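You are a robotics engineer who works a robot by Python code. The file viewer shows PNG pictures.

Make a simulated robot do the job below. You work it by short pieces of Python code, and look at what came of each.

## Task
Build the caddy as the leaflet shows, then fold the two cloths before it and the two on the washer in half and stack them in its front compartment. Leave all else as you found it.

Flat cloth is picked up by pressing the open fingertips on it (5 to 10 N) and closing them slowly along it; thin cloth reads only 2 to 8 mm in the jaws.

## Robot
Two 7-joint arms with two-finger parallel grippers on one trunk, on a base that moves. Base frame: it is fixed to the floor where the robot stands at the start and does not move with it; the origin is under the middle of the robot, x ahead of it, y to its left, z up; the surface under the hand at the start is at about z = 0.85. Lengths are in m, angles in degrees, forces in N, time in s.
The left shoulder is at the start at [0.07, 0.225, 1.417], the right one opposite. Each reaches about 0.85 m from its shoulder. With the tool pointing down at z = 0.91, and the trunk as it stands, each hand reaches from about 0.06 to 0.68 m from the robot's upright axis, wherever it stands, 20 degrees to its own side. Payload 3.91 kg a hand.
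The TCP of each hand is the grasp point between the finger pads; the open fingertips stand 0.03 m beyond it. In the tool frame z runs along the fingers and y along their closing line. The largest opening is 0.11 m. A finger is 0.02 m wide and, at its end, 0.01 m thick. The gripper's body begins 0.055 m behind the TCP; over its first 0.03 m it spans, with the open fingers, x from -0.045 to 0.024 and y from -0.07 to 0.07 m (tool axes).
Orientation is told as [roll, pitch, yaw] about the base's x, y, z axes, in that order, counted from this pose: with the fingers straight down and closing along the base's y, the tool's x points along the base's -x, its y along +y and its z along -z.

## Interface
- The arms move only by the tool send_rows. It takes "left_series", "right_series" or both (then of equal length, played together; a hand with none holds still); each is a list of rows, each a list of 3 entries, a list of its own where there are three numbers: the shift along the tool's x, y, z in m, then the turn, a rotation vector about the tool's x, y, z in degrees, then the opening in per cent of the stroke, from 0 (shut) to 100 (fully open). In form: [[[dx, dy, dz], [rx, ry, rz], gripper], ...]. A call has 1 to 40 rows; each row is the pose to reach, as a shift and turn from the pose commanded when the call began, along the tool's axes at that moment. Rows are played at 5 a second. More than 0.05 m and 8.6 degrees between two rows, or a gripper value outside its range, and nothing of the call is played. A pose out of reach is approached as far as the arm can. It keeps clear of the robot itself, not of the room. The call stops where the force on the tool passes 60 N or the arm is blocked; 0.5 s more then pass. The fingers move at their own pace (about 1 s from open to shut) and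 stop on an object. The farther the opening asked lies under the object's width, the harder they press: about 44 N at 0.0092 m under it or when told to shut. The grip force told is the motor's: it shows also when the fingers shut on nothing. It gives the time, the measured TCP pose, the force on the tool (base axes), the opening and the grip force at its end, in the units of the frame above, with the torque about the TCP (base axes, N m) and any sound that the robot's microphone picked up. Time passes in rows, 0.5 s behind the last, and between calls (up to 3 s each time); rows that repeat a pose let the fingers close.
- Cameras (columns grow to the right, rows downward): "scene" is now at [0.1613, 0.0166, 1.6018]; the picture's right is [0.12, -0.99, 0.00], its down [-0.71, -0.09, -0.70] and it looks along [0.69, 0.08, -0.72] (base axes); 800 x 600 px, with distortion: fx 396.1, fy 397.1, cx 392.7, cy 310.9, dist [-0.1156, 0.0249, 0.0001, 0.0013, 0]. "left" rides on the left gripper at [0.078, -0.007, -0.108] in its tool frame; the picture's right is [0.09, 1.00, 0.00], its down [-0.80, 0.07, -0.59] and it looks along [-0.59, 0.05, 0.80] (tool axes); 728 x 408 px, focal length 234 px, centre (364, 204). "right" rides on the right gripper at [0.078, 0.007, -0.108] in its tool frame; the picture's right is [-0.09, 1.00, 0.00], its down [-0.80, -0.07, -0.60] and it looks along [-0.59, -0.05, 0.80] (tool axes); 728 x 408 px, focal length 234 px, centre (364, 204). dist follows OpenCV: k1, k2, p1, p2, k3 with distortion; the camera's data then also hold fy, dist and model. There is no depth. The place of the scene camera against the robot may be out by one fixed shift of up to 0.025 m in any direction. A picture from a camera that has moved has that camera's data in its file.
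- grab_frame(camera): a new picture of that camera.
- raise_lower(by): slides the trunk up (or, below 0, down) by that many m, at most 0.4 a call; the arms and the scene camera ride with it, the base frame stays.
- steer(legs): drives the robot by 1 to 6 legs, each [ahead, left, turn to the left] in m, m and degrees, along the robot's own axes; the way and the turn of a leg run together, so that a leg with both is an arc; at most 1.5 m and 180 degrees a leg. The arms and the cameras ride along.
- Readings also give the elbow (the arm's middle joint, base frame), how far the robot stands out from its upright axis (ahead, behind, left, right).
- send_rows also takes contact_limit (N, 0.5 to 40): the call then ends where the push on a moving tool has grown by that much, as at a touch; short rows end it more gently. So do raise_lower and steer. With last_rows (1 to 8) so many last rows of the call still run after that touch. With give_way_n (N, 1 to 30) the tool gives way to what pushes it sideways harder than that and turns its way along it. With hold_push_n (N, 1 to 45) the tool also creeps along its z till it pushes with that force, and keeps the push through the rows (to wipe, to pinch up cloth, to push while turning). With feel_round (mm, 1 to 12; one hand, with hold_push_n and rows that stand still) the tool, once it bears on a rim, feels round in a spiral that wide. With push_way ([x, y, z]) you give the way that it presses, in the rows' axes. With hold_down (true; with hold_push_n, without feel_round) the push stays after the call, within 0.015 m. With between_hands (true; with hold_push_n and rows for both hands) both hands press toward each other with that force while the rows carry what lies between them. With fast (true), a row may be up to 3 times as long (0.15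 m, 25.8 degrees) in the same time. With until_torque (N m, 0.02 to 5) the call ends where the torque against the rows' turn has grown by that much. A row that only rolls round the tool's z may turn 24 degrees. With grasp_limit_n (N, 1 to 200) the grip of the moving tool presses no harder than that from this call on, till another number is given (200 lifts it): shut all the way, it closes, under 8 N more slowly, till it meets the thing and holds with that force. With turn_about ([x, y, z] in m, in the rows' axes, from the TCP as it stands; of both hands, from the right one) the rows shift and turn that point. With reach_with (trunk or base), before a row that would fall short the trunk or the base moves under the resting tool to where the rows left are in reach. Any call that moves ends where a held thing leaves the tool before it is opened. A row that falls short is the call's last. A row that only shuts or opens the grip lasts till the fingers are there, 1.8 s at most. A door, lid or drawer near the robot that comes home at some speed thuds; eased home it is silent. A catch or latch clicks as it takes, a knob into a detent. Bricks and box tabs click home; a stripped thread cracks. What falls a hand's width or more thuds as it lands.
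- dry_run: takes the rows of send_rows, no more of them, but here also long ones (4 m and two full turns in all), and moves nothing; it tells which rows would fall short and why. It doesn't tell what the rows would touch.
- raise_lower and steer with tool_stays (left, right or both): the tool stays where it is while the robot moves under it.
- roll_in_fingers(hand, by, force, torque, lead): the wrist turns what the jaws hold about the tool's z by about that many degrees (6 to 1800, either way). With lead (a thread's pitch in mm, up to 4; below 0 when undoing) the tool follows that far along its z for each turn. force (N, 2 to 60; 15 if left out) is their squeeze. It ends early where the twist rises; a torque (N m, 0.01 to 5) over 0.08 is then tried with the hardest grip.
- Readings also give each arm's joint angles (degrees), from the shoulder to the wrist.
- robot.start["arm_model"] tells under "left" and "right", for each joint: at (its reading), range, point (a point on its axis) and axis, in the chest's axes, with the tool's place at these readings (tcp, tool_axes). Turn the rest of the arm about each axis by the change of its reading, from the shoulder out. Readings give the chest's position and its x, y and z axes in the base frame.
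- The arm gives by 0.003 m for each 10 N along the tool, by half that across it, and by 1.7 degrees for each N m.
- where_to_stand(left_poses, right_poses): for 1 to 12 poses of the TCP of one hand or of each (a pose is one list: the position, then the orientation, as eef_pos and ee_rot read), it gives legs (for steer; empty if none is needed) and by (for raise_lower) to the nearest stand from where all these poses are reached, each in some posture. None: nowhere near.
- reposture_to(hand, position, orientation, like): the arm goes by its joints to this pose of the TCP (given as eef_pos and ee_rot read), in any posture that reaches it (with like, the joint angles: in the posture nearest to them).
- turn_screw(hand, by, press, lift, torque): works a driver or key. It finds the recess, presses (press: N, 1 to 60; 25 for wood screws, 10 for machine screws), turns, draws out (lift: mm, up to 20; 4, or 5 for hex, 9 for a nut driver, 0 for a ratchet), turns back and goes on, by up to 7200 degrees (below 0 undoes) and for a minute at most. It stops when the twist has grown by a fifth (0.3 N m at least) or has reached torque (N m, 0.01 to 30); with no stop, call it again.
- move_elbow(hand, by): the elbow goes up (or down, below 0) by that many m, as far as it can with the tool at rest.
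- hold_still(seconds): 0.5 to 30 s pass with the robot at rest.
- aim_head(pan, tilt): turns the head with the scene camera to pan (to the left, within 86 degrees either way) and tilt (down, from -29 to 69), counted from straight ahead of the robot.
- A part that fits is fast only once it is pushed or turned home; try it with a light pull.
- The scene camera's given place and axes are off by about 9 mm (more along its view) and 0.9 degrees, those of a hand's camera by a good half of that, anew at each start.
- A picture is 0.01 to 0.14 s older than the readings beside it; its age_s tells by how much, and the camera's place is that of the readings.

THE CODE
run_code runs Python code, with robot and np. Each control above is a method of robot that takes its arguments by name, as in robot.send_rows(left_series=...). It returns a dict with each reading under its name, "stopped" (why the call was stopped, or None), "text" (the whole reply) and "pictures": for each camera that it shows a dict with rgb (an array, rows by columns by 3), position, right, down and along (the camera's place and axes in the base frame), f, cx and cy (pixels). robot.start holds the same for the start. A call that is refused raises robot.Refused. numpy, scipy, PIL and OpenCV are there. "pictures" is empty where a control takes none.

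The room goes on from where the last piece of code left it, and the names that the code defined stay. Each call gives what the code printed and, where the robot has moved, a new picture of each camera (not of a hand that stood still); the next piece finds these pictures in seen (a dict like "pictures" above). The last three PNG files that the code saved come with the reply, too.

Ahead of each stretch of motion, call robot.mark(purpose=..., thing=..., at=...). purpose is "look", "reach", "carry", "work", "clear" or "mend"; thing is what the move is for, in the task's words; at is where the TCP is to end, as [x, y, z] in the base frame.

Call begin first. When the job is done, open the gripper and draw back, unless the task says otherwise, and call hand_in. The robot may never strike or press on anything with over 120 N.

Request:
begin()

```text
The code runs in /workdir/runs/start0.
clock: 0.0
left_eef_pos: [0.3904, 0.4402, 1.1455]
left_ee_rot: [0.0, 0.1, 0.1]
left_contact_force: [0.0, 0.0, 0.0]
left_moment: [0.0, 0.0, 0.0]
left_width: 0.1099
left_gripper_force: 0.1
left_joint angles: [-21.7, 105.8, 10.1, 109.6, -73.5, 9.6, 115.4]
left_elbow: [0.12, 0.513, 1.488]
right_eef_pos: [0.4436, 0.0089, 1.0577]
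right_ee_rot: [0.0, 0.1, 0.0]
right_contact_force: [0.0, 0.0, 0.0]
right_moment: [0.0, 0.0, 0.0]
right_width: 0.1099
right_gripper_force: 0.0
right_joint angles: [12.1, -8.5, -30.0, 97.5, -3.1, -112.1, 33.9]
right_elbow: [0.149, -0.171, 1.132]
trunk travel left (down, up): [-0.912, 0.028]
robot x, y, heading: [0.0019, 0.0032, 0.0]
stands out: [0.5, 0.26, 0.59, 0.28]
chest position: [0.0044, 0.0031, 1.4164]
chest axes: [[1.0, 0.0, -0.0031], [0.0, 1.0, -0.0022], [0.0031, 0.0022, 1.0]]
head pan, tilt: [7.0, 45.7]
at 0 s; pictures: scene, right, left
```

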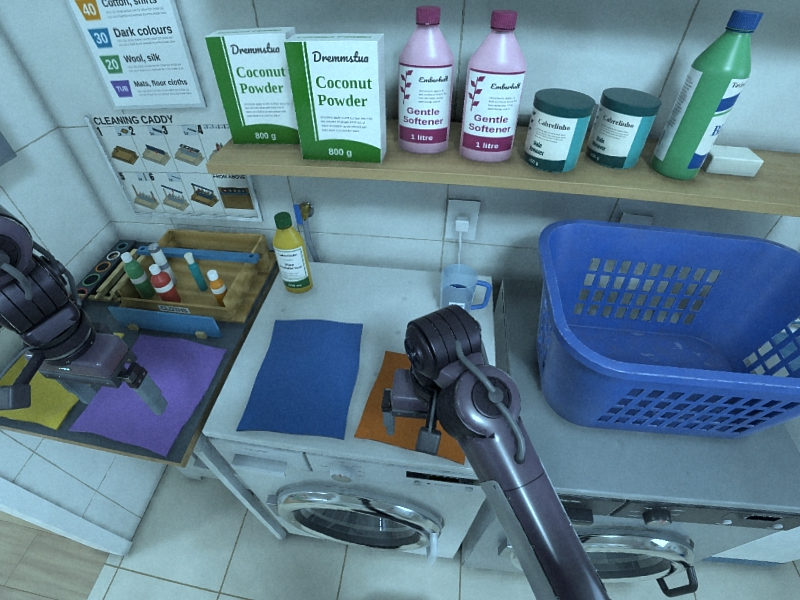

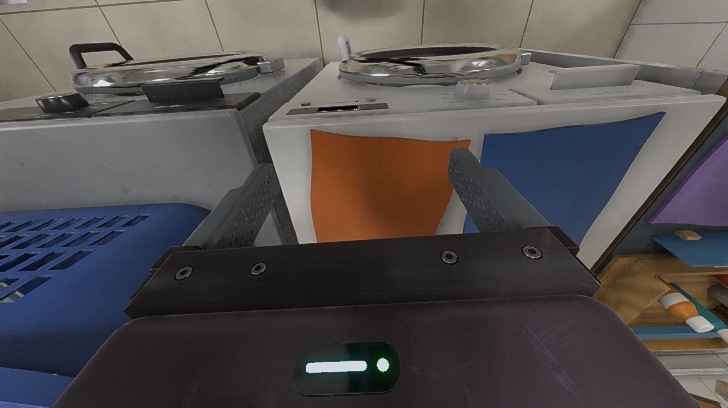

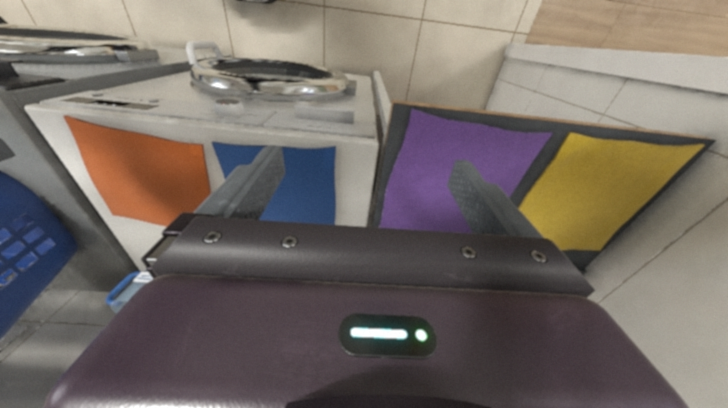

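```python
import numpy as np, cv2, json
from PIL import Image
S=robot.start
print(S.keys())
for k,v in S['pictures'].items():
    print(k,{a:(b if a!='rgb' else b.shape) for a,b in v.items()})
print(S['arm_model'])
def crop(p,box,s,name):
    im=Image.fromarray(p['rgb'] if isinstance(p,dict) else p).crop(box)
    im=im.resize((int(im.width*s),int(im.height*s)),Image.LANCZOS); im.save(name)
crop(S['pictures']['scene'],(70,100,290,240),5,'a.png')
crop(S['pictures']['scene'],(50,210,330,400),4,'b.png')
```

```text
dict_keys(['stopped', 'text', 'clock', 'left_eef_pos', 'left_ee_rot', 'left_contact_force', 'left_moment', 'left_width', 'left_gripper_force', 'left_joint angles', 'left_elbow', 'right_eef_pos', 'right_ee_rot', 'right_contact_force', 'right_moment', 'right_width', 'right_gripper_force', 'right_joint angles', 'right_elbow', 'trunk travel left (down, up)', 'robot x, y, heading', 'stands out', 'chest position', 'chest axes', 'head pan, tilt', 'pictures', 'arm_model'])
scene {'position': array([0.1613, 0.0166, 1.6018]), 'right': array([ 0.122 , -0.9925,  0.0018]), 'down': array([-0.7129, -0.0889, -0.6956]), 'along': array([ 0.6905,  0.0836, -0.7185]), 'f': 396.1, 'cx': 392.7, 'cy': 310.9, 'fy': 397.1, 'dist': array([-1.156e-01,  2.490e-02,  1.000e-04,  1.300e-03,  0.000e+00]), 'model': 'radial', 'age_s': 0.128, 'rgb': (600, 800, 3)}
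right {'position': array([0.3665, 0.016 , 1.1667]), 'right': array([ 0.0872,  0.9962, -0.0011]), 'down': array([ 0.8018, -0.0696,  0.5935]), 'along': array([ 0.5912, -0.0526, -0.8048]), 'f': 233.8, 'cx': 364.0, 'cy': 204.0, 'age_s': 0.122, 'rgb': (408, 728, 3)}
left {'position': array([0.3117, 0.4325, 1.2531]), 'right': array([-9.000e-02,  9.959e-01, -6.000e-04]), 'down': array([0.8016, 0.0727, 0.5934]), 'along': array([ 0.5911,  0.053 , -0.8048]), 'f': 233.8, 'cx': 364.0, 'cy': 204.0, 'age_s': 0.104, 'rgb': (408, 728, 3)}
{'left': {'at': [-21.7, 105.76, 10.11, 109.57, -73.46, 9.55, 115.42], 'range': [[-66.0, 170.0], [-23.0, 147.0], [-147.0, 147.0], [2.0, 144.0], [-84.0, 84.0], [-115.0, 115.0], [-172.0, 172.0]], 'point': [[0.0656, 0.1519, 0.0007], [0.0656, 0.2219, 0.0009], [0.0745, 0.3084, 0.0238], [0.115, 0.5095, 0.0732], [0.3765, 0.4228, -0.0024], [0.3822, 0.4343, -0.0763], [0.3825, 0.4346, -0.1313]], 'axis': [[0.0, -1.0, -0.0022], [0.9303, 0.0008, -0.3669], [-0.0996, -0.9619, -0.2548], [-0.1843, 0.2694, -0.9452], [-0.4213, -0.8905, -0.1717], [-0.9037, 0.4281, -0.003], [-0.0052, -0.004, 1.0]], 'slides': [False, False, False, False, False, False, False], 'tcp': [0.3832, 0.4351, -0.2663], 'tool_axes': [[-1.0, -0.0012, -0.0052], [-0.0013, 1.0, 0.004], [0.0052, 0.004, -1.0]]}, 'right': {'at': [12.08, -8.51, -29.96, 97.54, -3.15, -112.12, 33.92], 'range': [[-66.0, 170.0], [-23.0, 147.0], [-147.0, 147.0], [2.0, 144.0], [-84.0, 84.0], [-115.0, 115.0], [-172.0, 172.0]], 'point': [[0.0656, -0.1581, 0.0001], [0.0656, -0.2281, -0.0001], [0.0845, -0.2146, -0.0871], [0.1452, -0.1733, -0.2848], [0.3785, -0.0352, -0.1945], [0.436, 0.0035, -0.1658], [0.4363, 0.0037, -0.2208]], 'axis': [[0.0, -1.0, -0.0022], [-0.9772, 0.0005, -0.2124], [0.2101, 0.1501, -0.9661], [0.5152, -0.8568, -0.0211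], [0.3172, 0.2135, -0.924], [0.5582, -0.8297, -0.0001], [0.0052, 0.0036, -1.0]], 'slides': [False, False, False, False, False, False, False], 'tcp': [0.437, 0.0041, -0.3558], 'tool_axes': [[-1.0, -0.0002, -0.0052], [-0.0002, 1.0, 0.0036], [0.0052, 0.0036, -1.0]]}}
at 0 s; pictures: a.png, b.png
```

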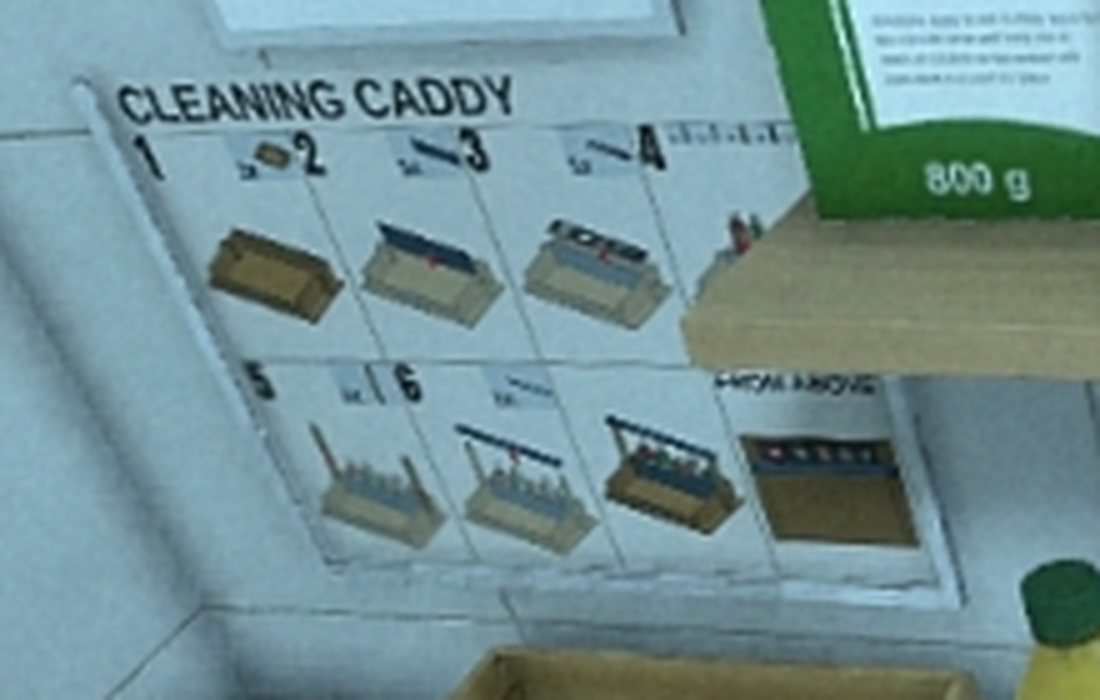

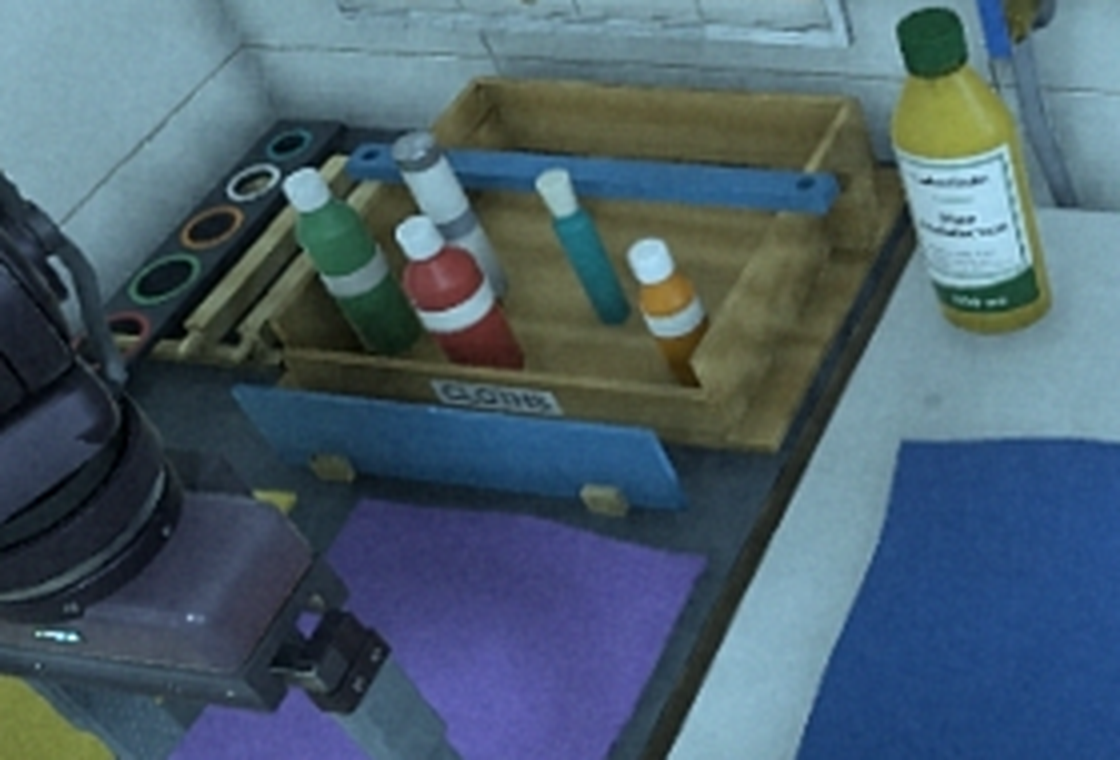

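```python
robot.mark(purpose="look",thing="caddy and leaflet",at=[0.39,0.44,1.1455])
r=robot.aim_head(pan=48,tilt=42)
print(r['text'])
```

```text
clock: 1.5
left_eef_pos: [0.3903, 0.44, 1.1453]
left_ee_rot: [-0.1, 0.1, 0.1]
left_contact_force: [-0.1, 0.4, -0.3]
left_moment: [-0.12, -0.02, 0.02]
left_width: 0.1099
left_gripper_force: 0.1
left_joint angles: [-21.8, 105.8, 10.2, 109.5, -73.4, 9.7, 115.4]
left_elbow: [0.12, 0.513, 1.488]
right_eef_pos: [0.4439, 0.0089, 1.058]
right_ee_rot: [-0.1, 0.1, 0.0]
right_contact_force: [0.6, 0.4, -0.3]
right_moment: [-0.06, 0.1, -0.02]
right_width: 0.1099
right_gripper_force: 0.1
right_joint angles: [12.2, -8.6, -29.9, 97.4, -3.1, -112.2, 33.9]
right_elbow: [0.149, -0.171, 1.132]
trunk travel left (down, up): [-0.912, 0.028]
robot x, y, heading: [0.0019, 0.0032, 0.0]
stands out: [0.5, 0.26, 0.59, 0.28]
chest position: [0.0044, 0.0032, 1.4164]
chest axes: [[1.0, 0.0, -0.0031], [0.0, 1.0, -0.0022], [0.0031, 0.0022, 1.0]]
head pan, tilt: [47.9, 42.0]
at 1 s; pictures: scene
```

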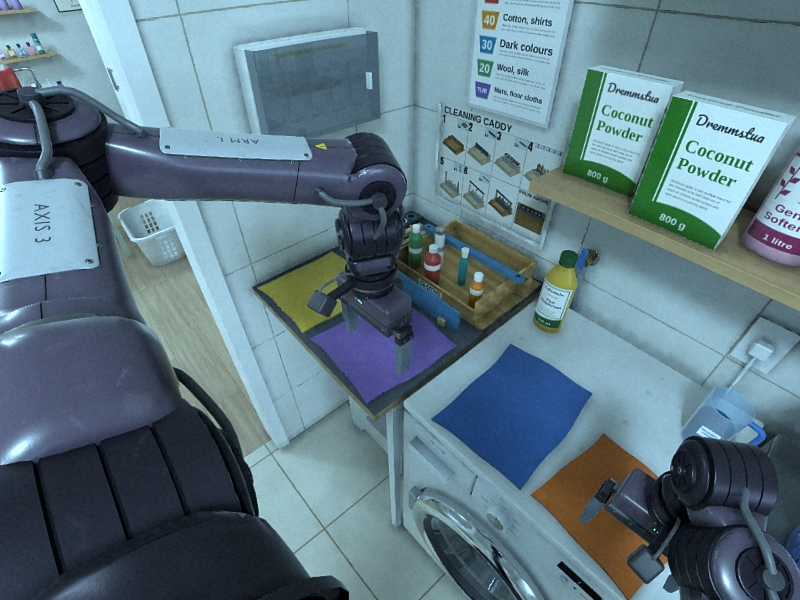

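```python
from scipy.spatial.transform import Rotation as Rot
def ray(p,u,v):
    if 'dist' in p and p.get('dist') is not None:
        K=np.array([[p['f'],0,p['cx']],[0,p.get('fy',p['f']),p['cy']],[0,0,1]])
        x,y=cv2.undistortPointsIter(np.array([[[u,v]]],float),K,np.array(p['dist']),None,None,(3,100,1e-9))[0,0]
    else:
        x,y=(u-p['cx'])/p['f'],(v-p['cy'])/p['f']
    d=np.array(p['along'])+x*np.array(p['right'])+y*np.array(p['down'])
    return np.array(p['position'],float),d/np.linalg.norm(d)
def onz(p,u,v,z):
    o,d=ray(p,u,v); return o+d*(z-o[2])/d[2]
def onplane(p,u,v,ax,val):
    o,d=ray(p,u,v); return o+d*(val-o[ax])/d[ax]
def proj(p,X):
    X=np.atleast_2d(np.array(X,float))-np.array(p['position'])
    c=np.stack([X@np.array(p['right']),X@np.array(p['down']),X@np.array(p['along'])],1)
    x,y=c[:,0]/c[:,2],c[:,1]/c[:,2]
    if 'dist' in p and p.get('dist') is not None:
        k1,k2,p1,p2,k3=p['dist']; r2=x*x+y*y; f=1+k1*r2+k2*r2**2+k3*r2**3
        x,y=x*f+2*p1*x*y+p2*(r2+2*x*x),y*f+p1*(r2+2*y*y)+2*p2*x*y
    return np.stack([x*p['f']+p['cx'],y*p.get('fy',p['f'])+p['cy']],1)
def tri(obs):
    A=np.zeros((3,3));b=np.zeros(3);L=[]
    for p,u,v in obs:
        o,d=ray(p,u,v);M=np.eye(3)-np.outer(d,d);A+=M;b+=M@o;L.append((o,M))
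    X=np.linalg.solve(A,b)
    return X,[round(float(np.linalg.norm(M@(X-o))),4) for o,M in L]
np.set_printoptions(precision=4,suppress=True,linewidth=150)
P0=S['pictures']; s0=P0['scene']; s1=seen['scene']
print(s1['position'])
print('table near right corner',tri([(s0,183,466),(s1,374,418),(P0['left'],393,103)]))
print('table near left corner',tri([(s1,253,287),(P0['left'],714,141)]))
print('purple NR',tri([(s0,165,456),(s1,366,402),(P0['left'],411,109)]))
print('purple NL',tri([(s0,69,430),(s1,311,338),(P0['left'],552,133)]))
print('blue NL',tri([(s0,236,430),(s1,432,419),(P0['left'],336,147),(P0['right'],664,112)]))
print('blue NR',tri([(s0,344,438),(s1,520,489),(P0['left'],212,142),(P0['right'],485,134)]))
print('orange NL',tri([(s0,355,436),(s1,531,495),(P0['left'],203,144),(P0['right'],470,140)]))
print('orange NR',tri([(s0,463,463),(P0['left'],65,116),(P0['right'],311,130)]))
for n,uv in dict(doorframe=(283,445),wallbase=(345,402),tleg=(397,524),doorframe2=(270,440)).items(): print(n,onz(s1,*uv,0))
crop(s1,(420,90,580,260),6,'a.png')
crop(s1,(370,190,560,350),5,'b.png')
```

```text
[0.1299 0.0865 1.6089]
table near right corner (array([0.4183, 0.4868, 0.824 ]), [0.0047, 0.0142, 0.0127])
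table near left corner (array([0.4035, 0.9769, 0.9187]), [0.011, 0.011])
purple NR (array([0.4175, 0.5115, 0.8617]), [0.0046, 0.0139, 0.0139])
purple NL (array([0.3989, 0.6685, 0.962 ]), [0.0108, 0.0086, 0.0102])
blue NL (array([0.4936, 0.3889, 0.8558]), [0.0053, 0.0194, 0.0135, 0.0113])
blue NR (array([0.5075, 0.1647, 0.8507]), [0.0089, 0.0194, 0.0136, 0.0151])
orange NL (array([0.5152, 0.1445, 0.8478]), [0.0101, 0.0195, 0.0145, 0.016])
orange NR (array([ 0.4814, -0.0769,  0.8363]), [0.0156, 0.0053, 0.011])
doorframe [0.3545 1.0718 0.    ]
wallbase [0.7051 1.072  0.    ]
tleg [0.5069 0.4823 0.    ]
doorframe2 [0.3223 1.1325 0.    ]
at 1 s; pictures: a.png, b.png
```

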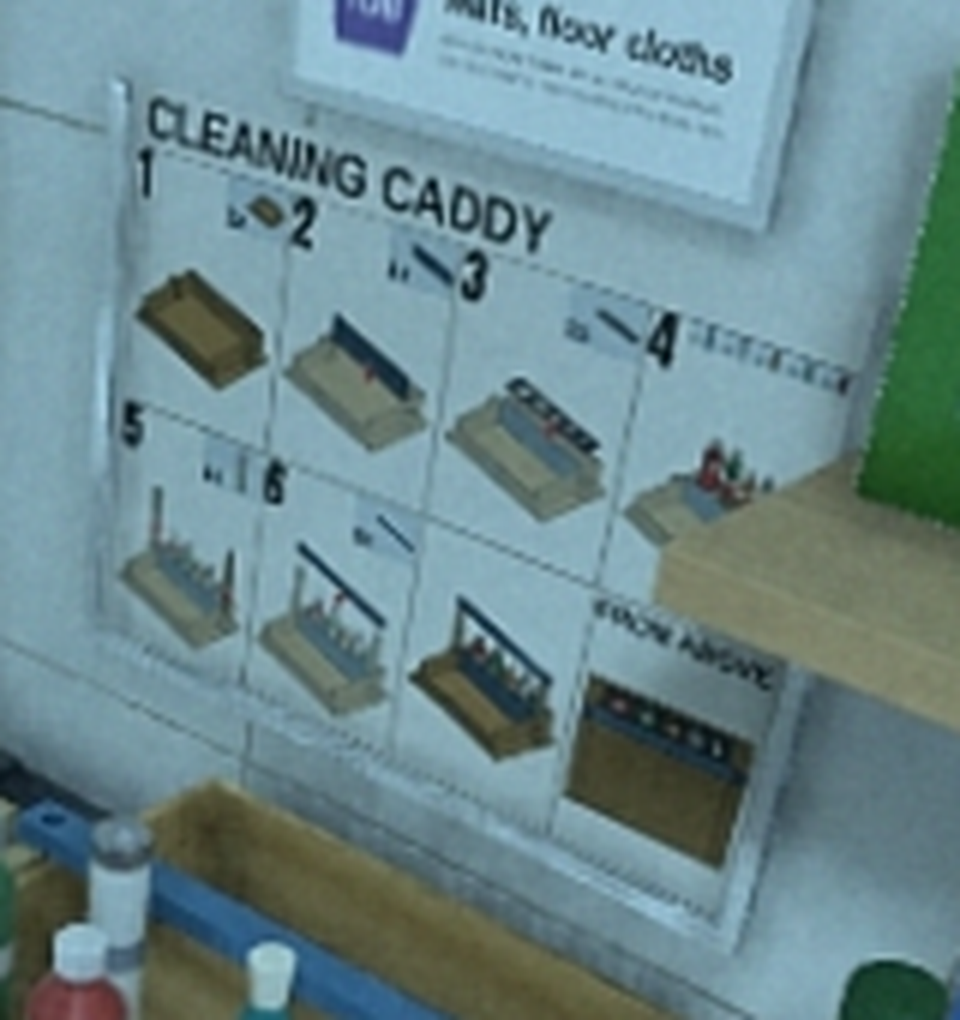

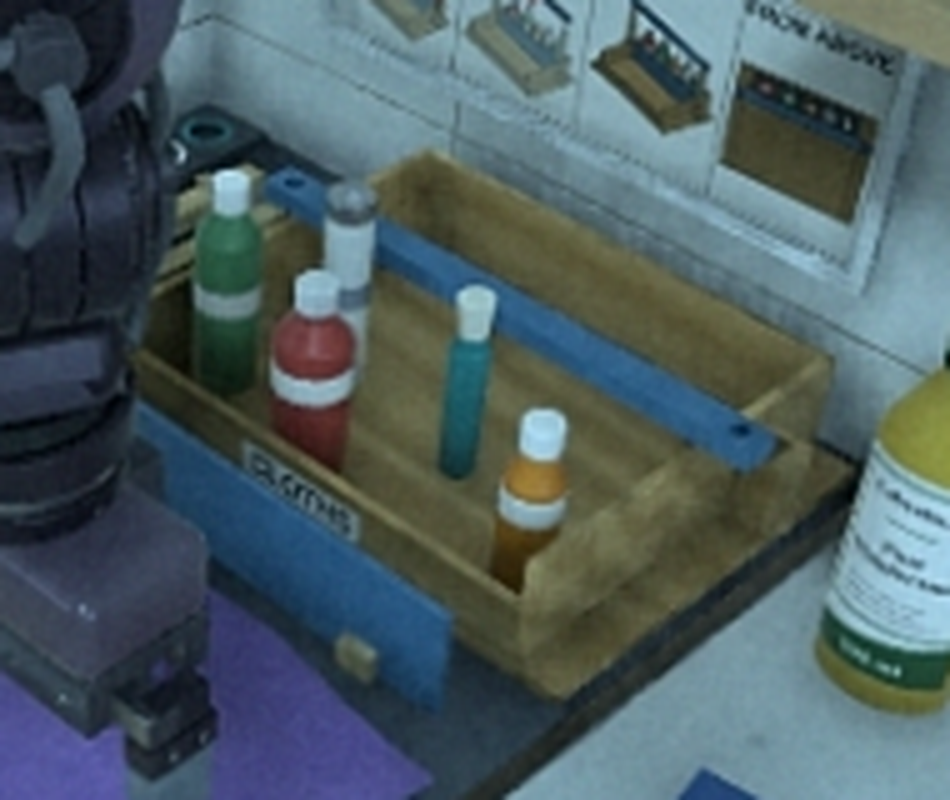

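```python
AM=S['arm_model']
def fk(hand,q):
    m=AM[hand]; R=np.eye(3); t=np.zeros(3); pts=[];axs=[]
    for i in range(7):
        p=np.array(m['point'][i]);a=np.array(m['axis'][i]);a=a/np.linalg.norm(a)
        pts.append(R@p+t);axs.append(R@a)
        Ri=Rot.from_rotvec(a*np.radians(q[i]-m['at'][i])).as_matrix()
        t=R@(p-Ri@p)+t; R=R@Ri
    return R@np.array(m['tcp'])+t, R@np.array(m['tool_axes']).T, np.array(pts), np.array(axs)
for h in ['left','right']:
    print(fk(h,[0,0,0,0,0,0,0]))
R0=np.diag([-1.,1,-1])
def rpy2R(rpy): return Rot.from_euler('xyz',rpy,degrees=True).as_matrix()@R0
def R2rpy(R): return Rot.from_matrix(R@R0.T).as_euler('xyz',degrees=True)
# rough room
print('shelf corner',tri([(s0,207,162),(s1,530,182)]))
for z in (0.85,0.82,0.8):
    print(z,[onz(s1,*uv,z)[:2] for uv in [(374,418),(253,287),(541,283)]], [onz(s0,*uv,z)[:2] for uv in [(183,466),(279,252),(122,240)]])
print(robot.where_to_stand(left_poses=[[0.95,0.8,0.95,0,0,0],[0.7,0.95,0.9,0,0,0]],right_poses=[[0.95,0.6,0.95,0,0,0],[0.7,0.55,0.9,0,0,0]]))
```

```text
(array([ 0.0681,  0.2237, -0.8491]), array([[-1.    , -0.    ,  0.003 ],
       [ 0.0001,  1.    ,  0.0022],
       [-0.003 ,  0.0022, -1.    ]]), array([[ 0.0656,  0.1519,  0.0007],
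       [ 0.0656,  0.2219,  0.0009],
       [ 0.0658,  0.2221, -0.089 ],
       [ 0.0865,  0.2225, -0.299 ],
       [ 0.0673,  0.2232, -0.5841],
       [ 0.0676,  0.2234, -0.6591],
       [ 0.0677,  0.2235, -0.7141]]), array([[ 0.    , -1.    , -0.0022],
       [ 1.    , -0.    ,  0.0031],
       [-0.003 , -0.0022,  1.    ],
       [ 0.    , -1.    , -0.0021],
       [ 1.    , -0.    ,  0.003 ],
       [-0.    , -1.    , -0.0022],
       [-0.003 , -0.0022,  1.    ]]))
(array([ 0.0682, -0.2263, -0.8502]), array([[-1.    ,  0.0001,  0.0031],
       [ 0.0001,  1.    ,  0.0022],
       [-0.0031,  0.0022, -1.    ]]), array([[ 0.0656, -0.1581,  0.0001],
       [ 0.0656, -0.2281, -0.0001],
       [ 0.0659, -0.2279, -0.0901],
       [ 0.0865, -0.2275, -0.3   ],
       [ 0.0673, -0.2268, -0.5851],
       [ 0.0676, -0.2267, -0.6602],
       [ 0.0677, -0.2265, -0.7152]]), array([[ 0.    , -1.    , -0.0022],
       [-1.    ,  0.    , -0.0032],
       [ 0.0032,  0.0022, -1.    ],
       [-0.    , -1.    , -0.0022],
       [-1.    ,  0.    , -0.0031],
       [-0.0001, -1.    , -0.0022],
       [ 0.0031,  0.0022, -1.    ]]))
shelf corner (array([0.7845, 0.4308, 1.2993]), [0.0031, 0.0031])
0.85 [array([0.4234, 0.4746]), array([0.4415, 1.0813]), array([1.1227, 0.4923])] [array([0.4071, 0.4662]), array([1.0937, 0.4885]), array([1.1042, 1.0684])]
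0.82 [array([0.435, 0.49 ]), array([0.4539, 1.1206]), array([1.162 , 0.5084])] [array([0.4169, 0.4841]), array([1.1309, 0.5073]), array([1.1418, 1.1104])]
0.8 [array([0.4427, 0.5002]), array([0.4621, 1.1468]), array([1.1882, 0.5191])] [array([0.4235, 0.4961]), array([1.1557, 0.5199]), array([1.1669, 1.1384])]
{'stopped': None, 'text': 'legs: [[0.3, 0.75, 0.0]]\nby: -0.2', 'legs': [[0.3, 0.75, 0.0]], 'by': -0.2, 'pictures': {}}
at 1 s; pictures: scene
```

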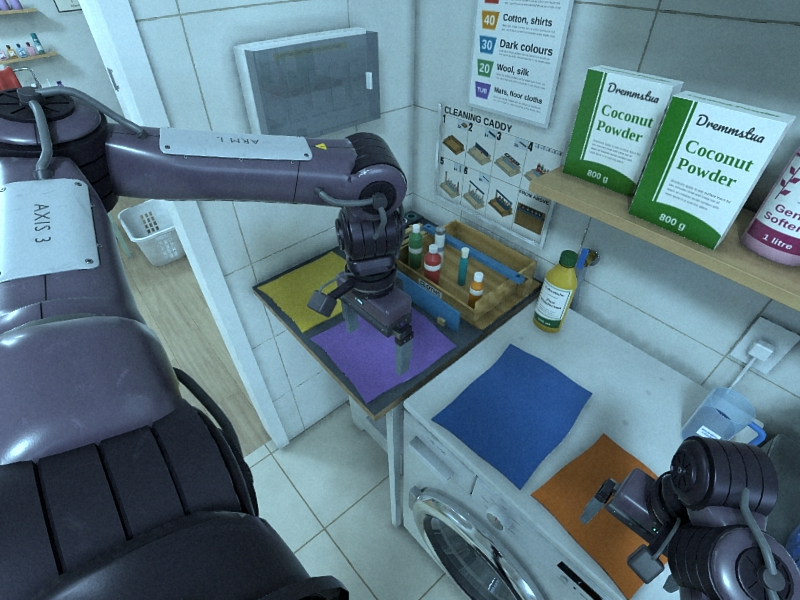

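```python
from scipy.optimize import least_squares
last=r
def chest(rd=None):
    rd=rd or last
    return np.array(rd['chest position']),np.array(rd['chest axes']).T
def fkw(hand,q,ch=None):
    c,A=ch or chest(); p,R,pts,ax=fk(hand,q); return c+A@p,A@R,pts@A.T+c
def ik(hand,pos,R,q0,ch=None,w=0.002,elbow=None,we=0.02,margin=3):
    rg=np.array(AM[hand]['range']);lo,hi=rg[:,0]+margin,rg[:,1]-margin
    q0=np.clip(np.array(q0,float),lo+.01,hi-.01)
    def f(q):
        p,Rr,pts=fkw(hand,q,ch)
        e=[p-pos,0.2*Rot.from_matrix(Rr@R.T).as_rotvec(),w*np.radians(q-q0)]
        if elbow is not None: e.append(we*(pts[3]-elbow))
        return np.concatenate(e)
    s=least_squares(f,q0,bounds=(lo,hi),x_scale=57)
    p,Rr,pts=fkw(hand,s.x,ch)
    return s.x,np.linalg.norm(p-pos),np.degrees(np.linalg.norm(Rot.from_matrix(Rr@R.T).as_rotvec())),pts
print(fkw('left',last['left_joint angles'])[0],last['left_eef_pos'])
for pos in [(0.36,0.22,1.05),(0.36,0.25,1.0),(0.4,0.22,1.1)]:
  for el in [(0.05,0.3,1.13),(0.05,0.4,1.2)]:
    q,e,a,pts=ik('left',np.array(pos),rpy2R([0,0,0]),[0,20,0,90,0,-90,0],elbow=np.array(el)); print(pos,q.round(),round(e,4),round(a,1),pts[3])
print(onz(P0['left'],255,3,0.1),onz(P0['left'],255,3,0.3))
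crop(P0['left'],(180,0,380,100),4,'a.png')
```

```text
[0.3871 0.4375 1.1481] [0.3903, 0.44, 1.1453]
(0.36, 0.22, 1.05) [ -14.    2.   -3.  126.    5. -112.   -1.] 0.0009 0.4 [0.0187 0.2369 1.1206]
(0.36, 0.22, 1.05) [ -14.    5.   -4.  126.    9. -112.   -3.] 0.001 0.5 [0.0195 0.2473 1.1211]
(0.36, 0.25, 1.0) [ -15.    7.   -4.  119.   24. -105.  -18.] 0.0 0.0 [0.0112 0.262  1.1241]
(0.36, 0.25, 1.0) [ -11.   18.  -15.  117.   52. -108.  -32.] 0.0 0.0 [0.0343 0.3133 1.1314]
(0.4, 0.22, 1.1) [  -7.    0.   -1.  126.    0. -112.    1.] 0.0143 7.1 [0.0515 0.2263 1.1165]
(0.4, 0.22, 1.1) [  -7.    1.   -1.  126.    1. -112.    1.] 0.0143 7.1 [0.0515 0.2273 1.1165]
[0.2625 0.0169 0.1   ] [0.271 0.089 0.3  ]
at 1 s; pictures: a.png
```

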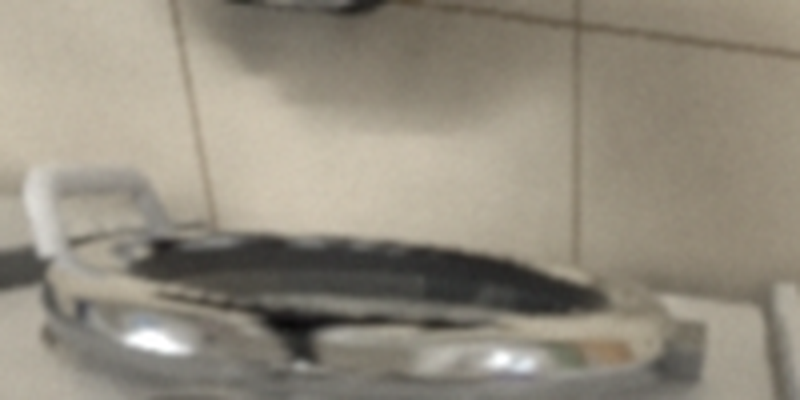

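```python
q,e,a,pts=ik('left',np.array([0.40,0.24,1.06]),rpy2R([0,-15,0]),[-10,5,-4,120,5,-100,0]); print(q,e,a,pts[3])
robot.mark(purpose="reach",thing="caddy",at=[0.46,0.84,1.06])
r=robot.reposture_to(hand='left',position=[0.40,0.24,1.06],orientation=[0,-15,0],like=[float(x) for x in q])
print(r['text'])
if not r['stopped']:
    r=robot.steer(legs=[[0.06,0.60,0]]); print(r['text'])
    r=robot.aim_head(pan=10,tilt=40); last=r
```

```text
[-14.8904   0.0642   1.4039 127.85     5.3927 -97.9982  -6.5293] 5.123718365233741e-06 0.0029854797906855427 [0.0122 0.2259 1.1216]
Traceback (most recent call last):
  File "code6", line 4, in <module>
    r=robot.reposture_to(hand='left',position=[0.40,0.24,1.06],orientation=[0,-15,0],like=[float(x) for x in q])
Refused: it found no way there; nothing moved
at 1 s; pictures: scene
```

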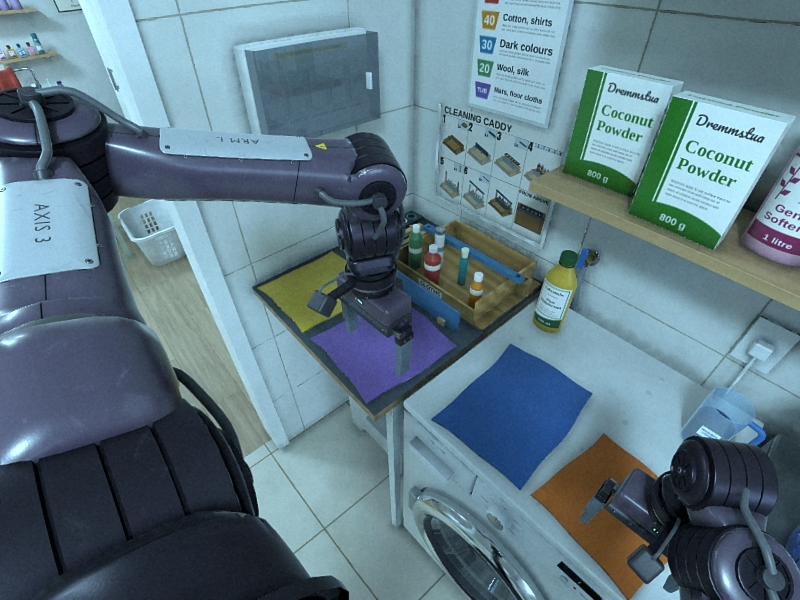

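```python
qa=np.array(last['left_joint angles'])
def pathinfo(hand,qa,qb,n=9):
    for t in np.linspace(0,1,n):
        p,R,pts=fkw(hand,qa+(qb-qa)*t); print(round(t,2),p,R2rpy(R).round(),pts[3])
pathinfo('left',qa,q)
for pos,rpy in [((0.45,0.27,1.1),(0,-35,0)),((0.46,0.3,1.05),(0,-25,0))]:
  for q0 in ([-10,20,-10,110,0,-80,0],[-10,35,0,110,-40,-60,50],[-10,35,-30,110,40,-70,-20]):
    q,e,a,pts=ik('left',np.array(pos),rpy2R(rpy),q0); print(pos,q.round(),round(e,4),round(a,1),pts[3])
```

```text
0.0 [0.3871 0.4375 1.1481] [-0. -0.  0.] [0.1198 0.5128 1.4883]
0.12 [0.4218 0.4131 1.1093] [ -1. -15. -11.] [0.0944 0.5246 1.4251]
0.25 [0.4554 0.3869 1.0895] [  4. -28. -19.] [0.0705 0.5204 1.3603]
0.38 [0.4811 0.3667 1.0842] [ 12. -37. -23.] [0.0495 0.5004 1.2976]
0.5 [0.4931 0.3544 1.0845] [ 20. -41. -23.] [0.0324 0.4656 1.2402]
0.62 [0.4886 0.3447 1.0822] [ 23. -41. -18.] [0.02   0.418  1.1915]
0.75 [0.4682 0.3281 1.0737] [ 20. -35. -10.] [0.0125 0.36   1.1542]
0.88 [0.4365 0.2947 1.0629] [ 12. -26.  -3.] [0.01   0.2948 1.1304]
1.0 [0.4  0.24 1.06] [  0. -15.   0.] [0.0122 0.2259 1.1216]
(0.45, 0.27, 1.1) [-13. -15.  14. 130.  -4. -81. -16.] 0.0 0.0 [0.0246 0.1543 1.128 ]
(0.45, 0.27, 1.1) [ -4.  35.   6. 126. -79. -59.  95.] 0.0001 0.0 [0.0726 0.3971 1.1701]
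(0.45, 0.27, 1.1) [-11. -12.   5. 129.  32. -81. -44.] 0.0 0.0 [0.033  0.1633 1.1247]
(0.46, 0.3, 1.05) [ -6. -11.  18. 119.  -4. -86. -18.] 0.0 0.0 [0.0582 0.1728 1.1208]
(0.46, 0.3, 1.05) [  2.  40.  -0. 112. -81. -53.  97.] 0.0 0.0 [0.0988 0.4176 1.1875]
(0.46, 0.3, 1.05) [ -5.  -8.  10. 118.  33. -86. -45.] 0.0 0.0 [0.0643 0.1874 1.1184]
at 1 s; pictures: none, as the robot has not moved
```

```python
tgt=[0.44,0.31,1.05];o=[0,-18,0]
q,e,a,pts=ik('left',np.array(tgt),rpy2R(o),[-5,20,-5,115,0,-90,0],elbow=np.array([0.05,0.33,1.14]),we=0.01); print(q,e,a,pts[3])
robot.mark(purpose="reach",thing="caddy",at=[0.5,0.87,1.05])
try:
    r=robot.reposture_to(hand='left',position=tgt,orientation=o,like=[float(x) for x in q])
    print(r['text']); last=r
except robot.Refused as ex: print('refused',ex)
```

```text
[ -5.8749  -6.0867  15.1401 119.0342   8.6084 -94.4966 -24.8602] 2.097029435312582e-05 0.02017553395086024 [0.0586 0.1984 1.1174]
clock: 6.7
left_eef_pos: [0.44, 0.3104, 1.0495]
left_ee_rot: [0.1, -18.1, 0.1]
left_contact_force: [1.0, -0.1, 0.2]
left_moment: [-0.03, 0.23, 0.07]
left_width: 0.1099
left_gripper_force: 0.1
left_joint angles: [-6.5, -6.7, 15.6, 119.9, 6.7, -94.3, -23.6]
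left_elbow: [0.055, 0.196, 1.118]
right_eef_pos: [0.4433, 0.0088, 1.0575]
right_ee_rot: [-0.1, 0.1, 0.0]
right_contact_force: [0.6, 0.0, 1.3]
right_moment: [0.0, 0.22, 0.08]
right_width: 0.1099
right_gripper_force: 0.0
right_joint angles: [12.3, -8.6, -30.1, 97.2, -3.1, -112.1, 34.1]
right_elbow: [0.15, -0.17, 1.132]
trunk travel left (down, up): [-0.912, 0.028]
robot x, y, heading: [0.0019, 0.0032, 0.0]
stands out: [0.5, 0.26, 0.38, 0.29]
chest position: [0.004, 0.0014, 1.4164]
chest axes: [[1.0, 0.0, -0.0028], [0.0, 1.0, -0.001], [0.0028, 0.001, 1.0]]
head pan, tilt: [47.9, 42.0]
at 7 s; pictures: scene, left
```

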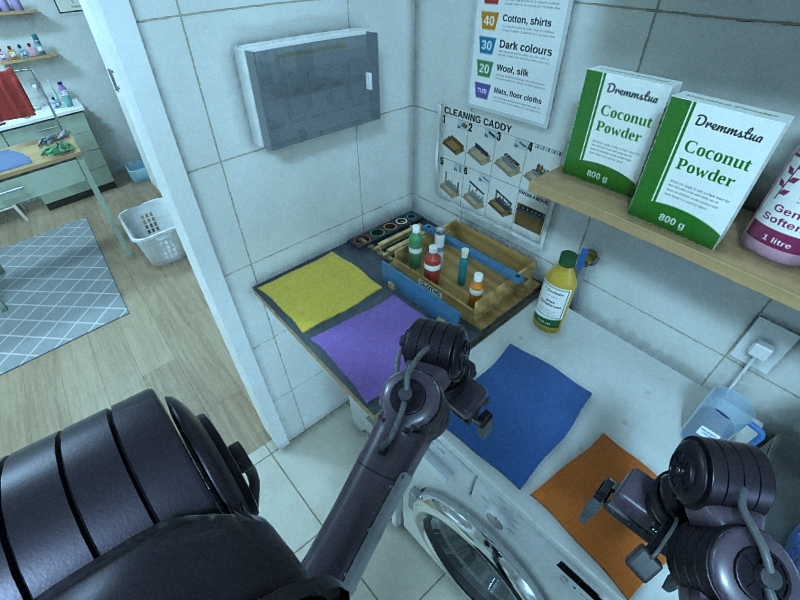

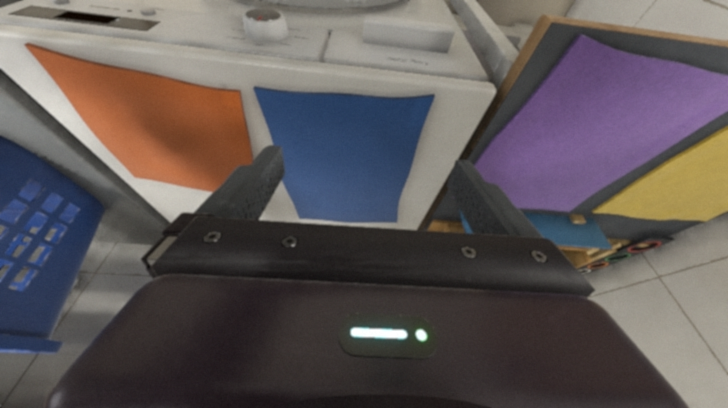

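```python
s2=seen['scene']; l2=seen['left']
robot.mark(purpose="reach",thing="caddy",at=[0.54,0.90,1.05])
r=robot.steer(legs=[[0.10,0.58,0]])
r=robot.aim_head(pan=12,tilt=40); last=r; print(r['text'])
```

```text
clock: 12.3
left_eef_pos: [0.5411, 0.887, 1.0501]
left_ee_rot: [0.1, -18.1, -0.1]
left_contact_force: [-0.5, -0.8, 0.8]
left_moment: [0.0, 0.0, 0.04]
left_width: 0.1099
left_gripper_force: 0.0
left_joint angles: [-6.5, -6.6, 15.5, 119.9, 6.8, -94.4, -23.4]
left_elbow: [0.156, 0.774, 1.118]
right_eef_pos: [0.5431, 0.5858, 1.0575]
right_ee_rot: [-0.1, 0.1, -0.2]
right_contact_force: [0.9, -0.3, 0.3]
right_moment: [0.06, 0.12, -0.02]
right_width: 0.1099
right_gripper_force: 0.0
right_joint angles: [12.3, -8.6, -30.1, 97.2, -3.1, -112.1, 34.1]
right_elbow: [0.249, 0.408, 1.132]
trunk travel left (down, up): [-0.912, 0.028]
robot x, y, heading: [0.0998, 0.5776, -0.1]
stands out: [0.5, 0.26, 0.38, 0.29]
chest position: [0.1038, 0.5799, 1.4164]
chest axes: [[1.0, -0.0034, -0.0029], [0.0034, 1.0, -0.001], [0.0029, 0.0009, 1.0]]
head pan, tilt: [11.9, 40.0]
at 12 s; pictures: scene, right, left
```

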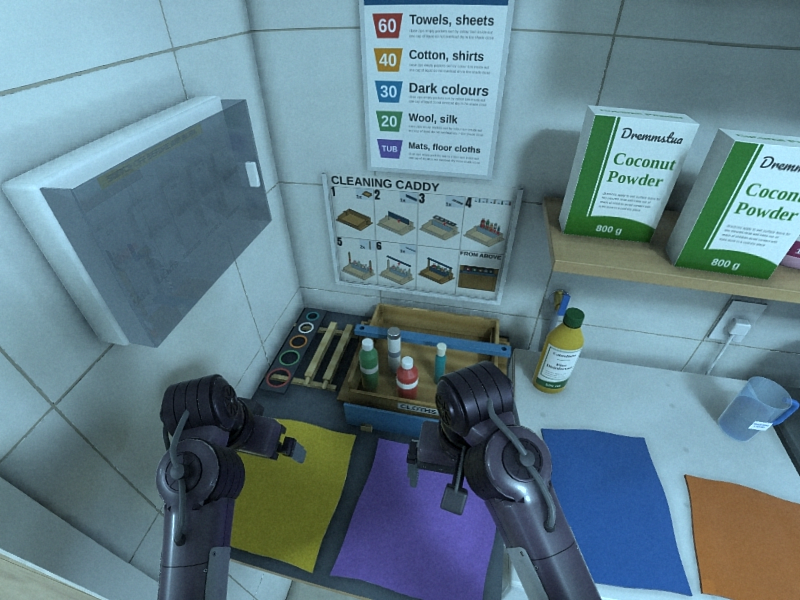

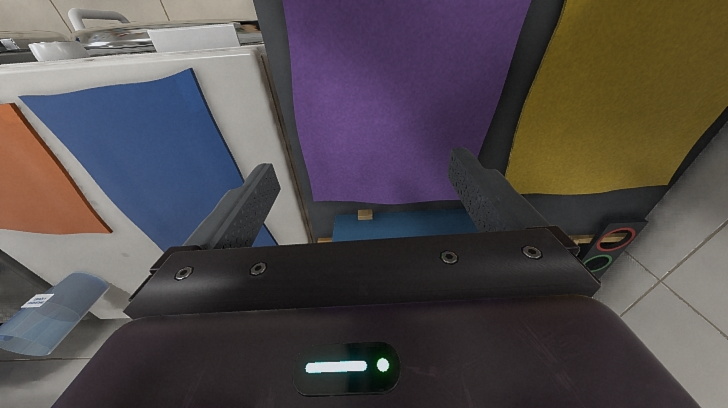

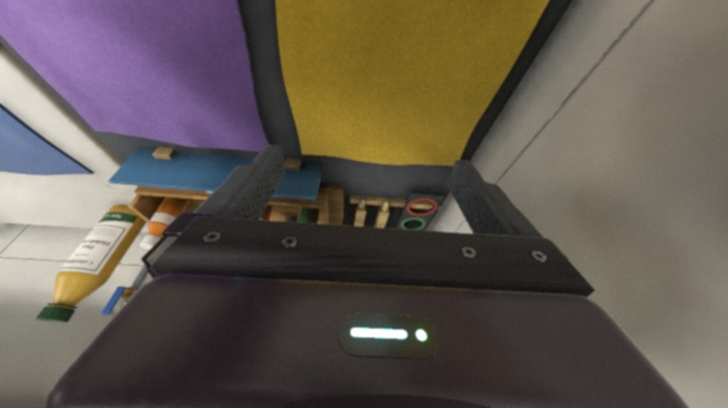

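```python
s3=seen['scene']; l3=seen['left']; r3=seen['right']
crop(s3,(315,165,530,310),6,'a.png')
crop(s3,(250,290,530,450),5,'b.png')
crop(s2,(340,190,560,350),6,'c.png')
```

```text
at 12 s; pictures: a.png, b.png, c.png
```

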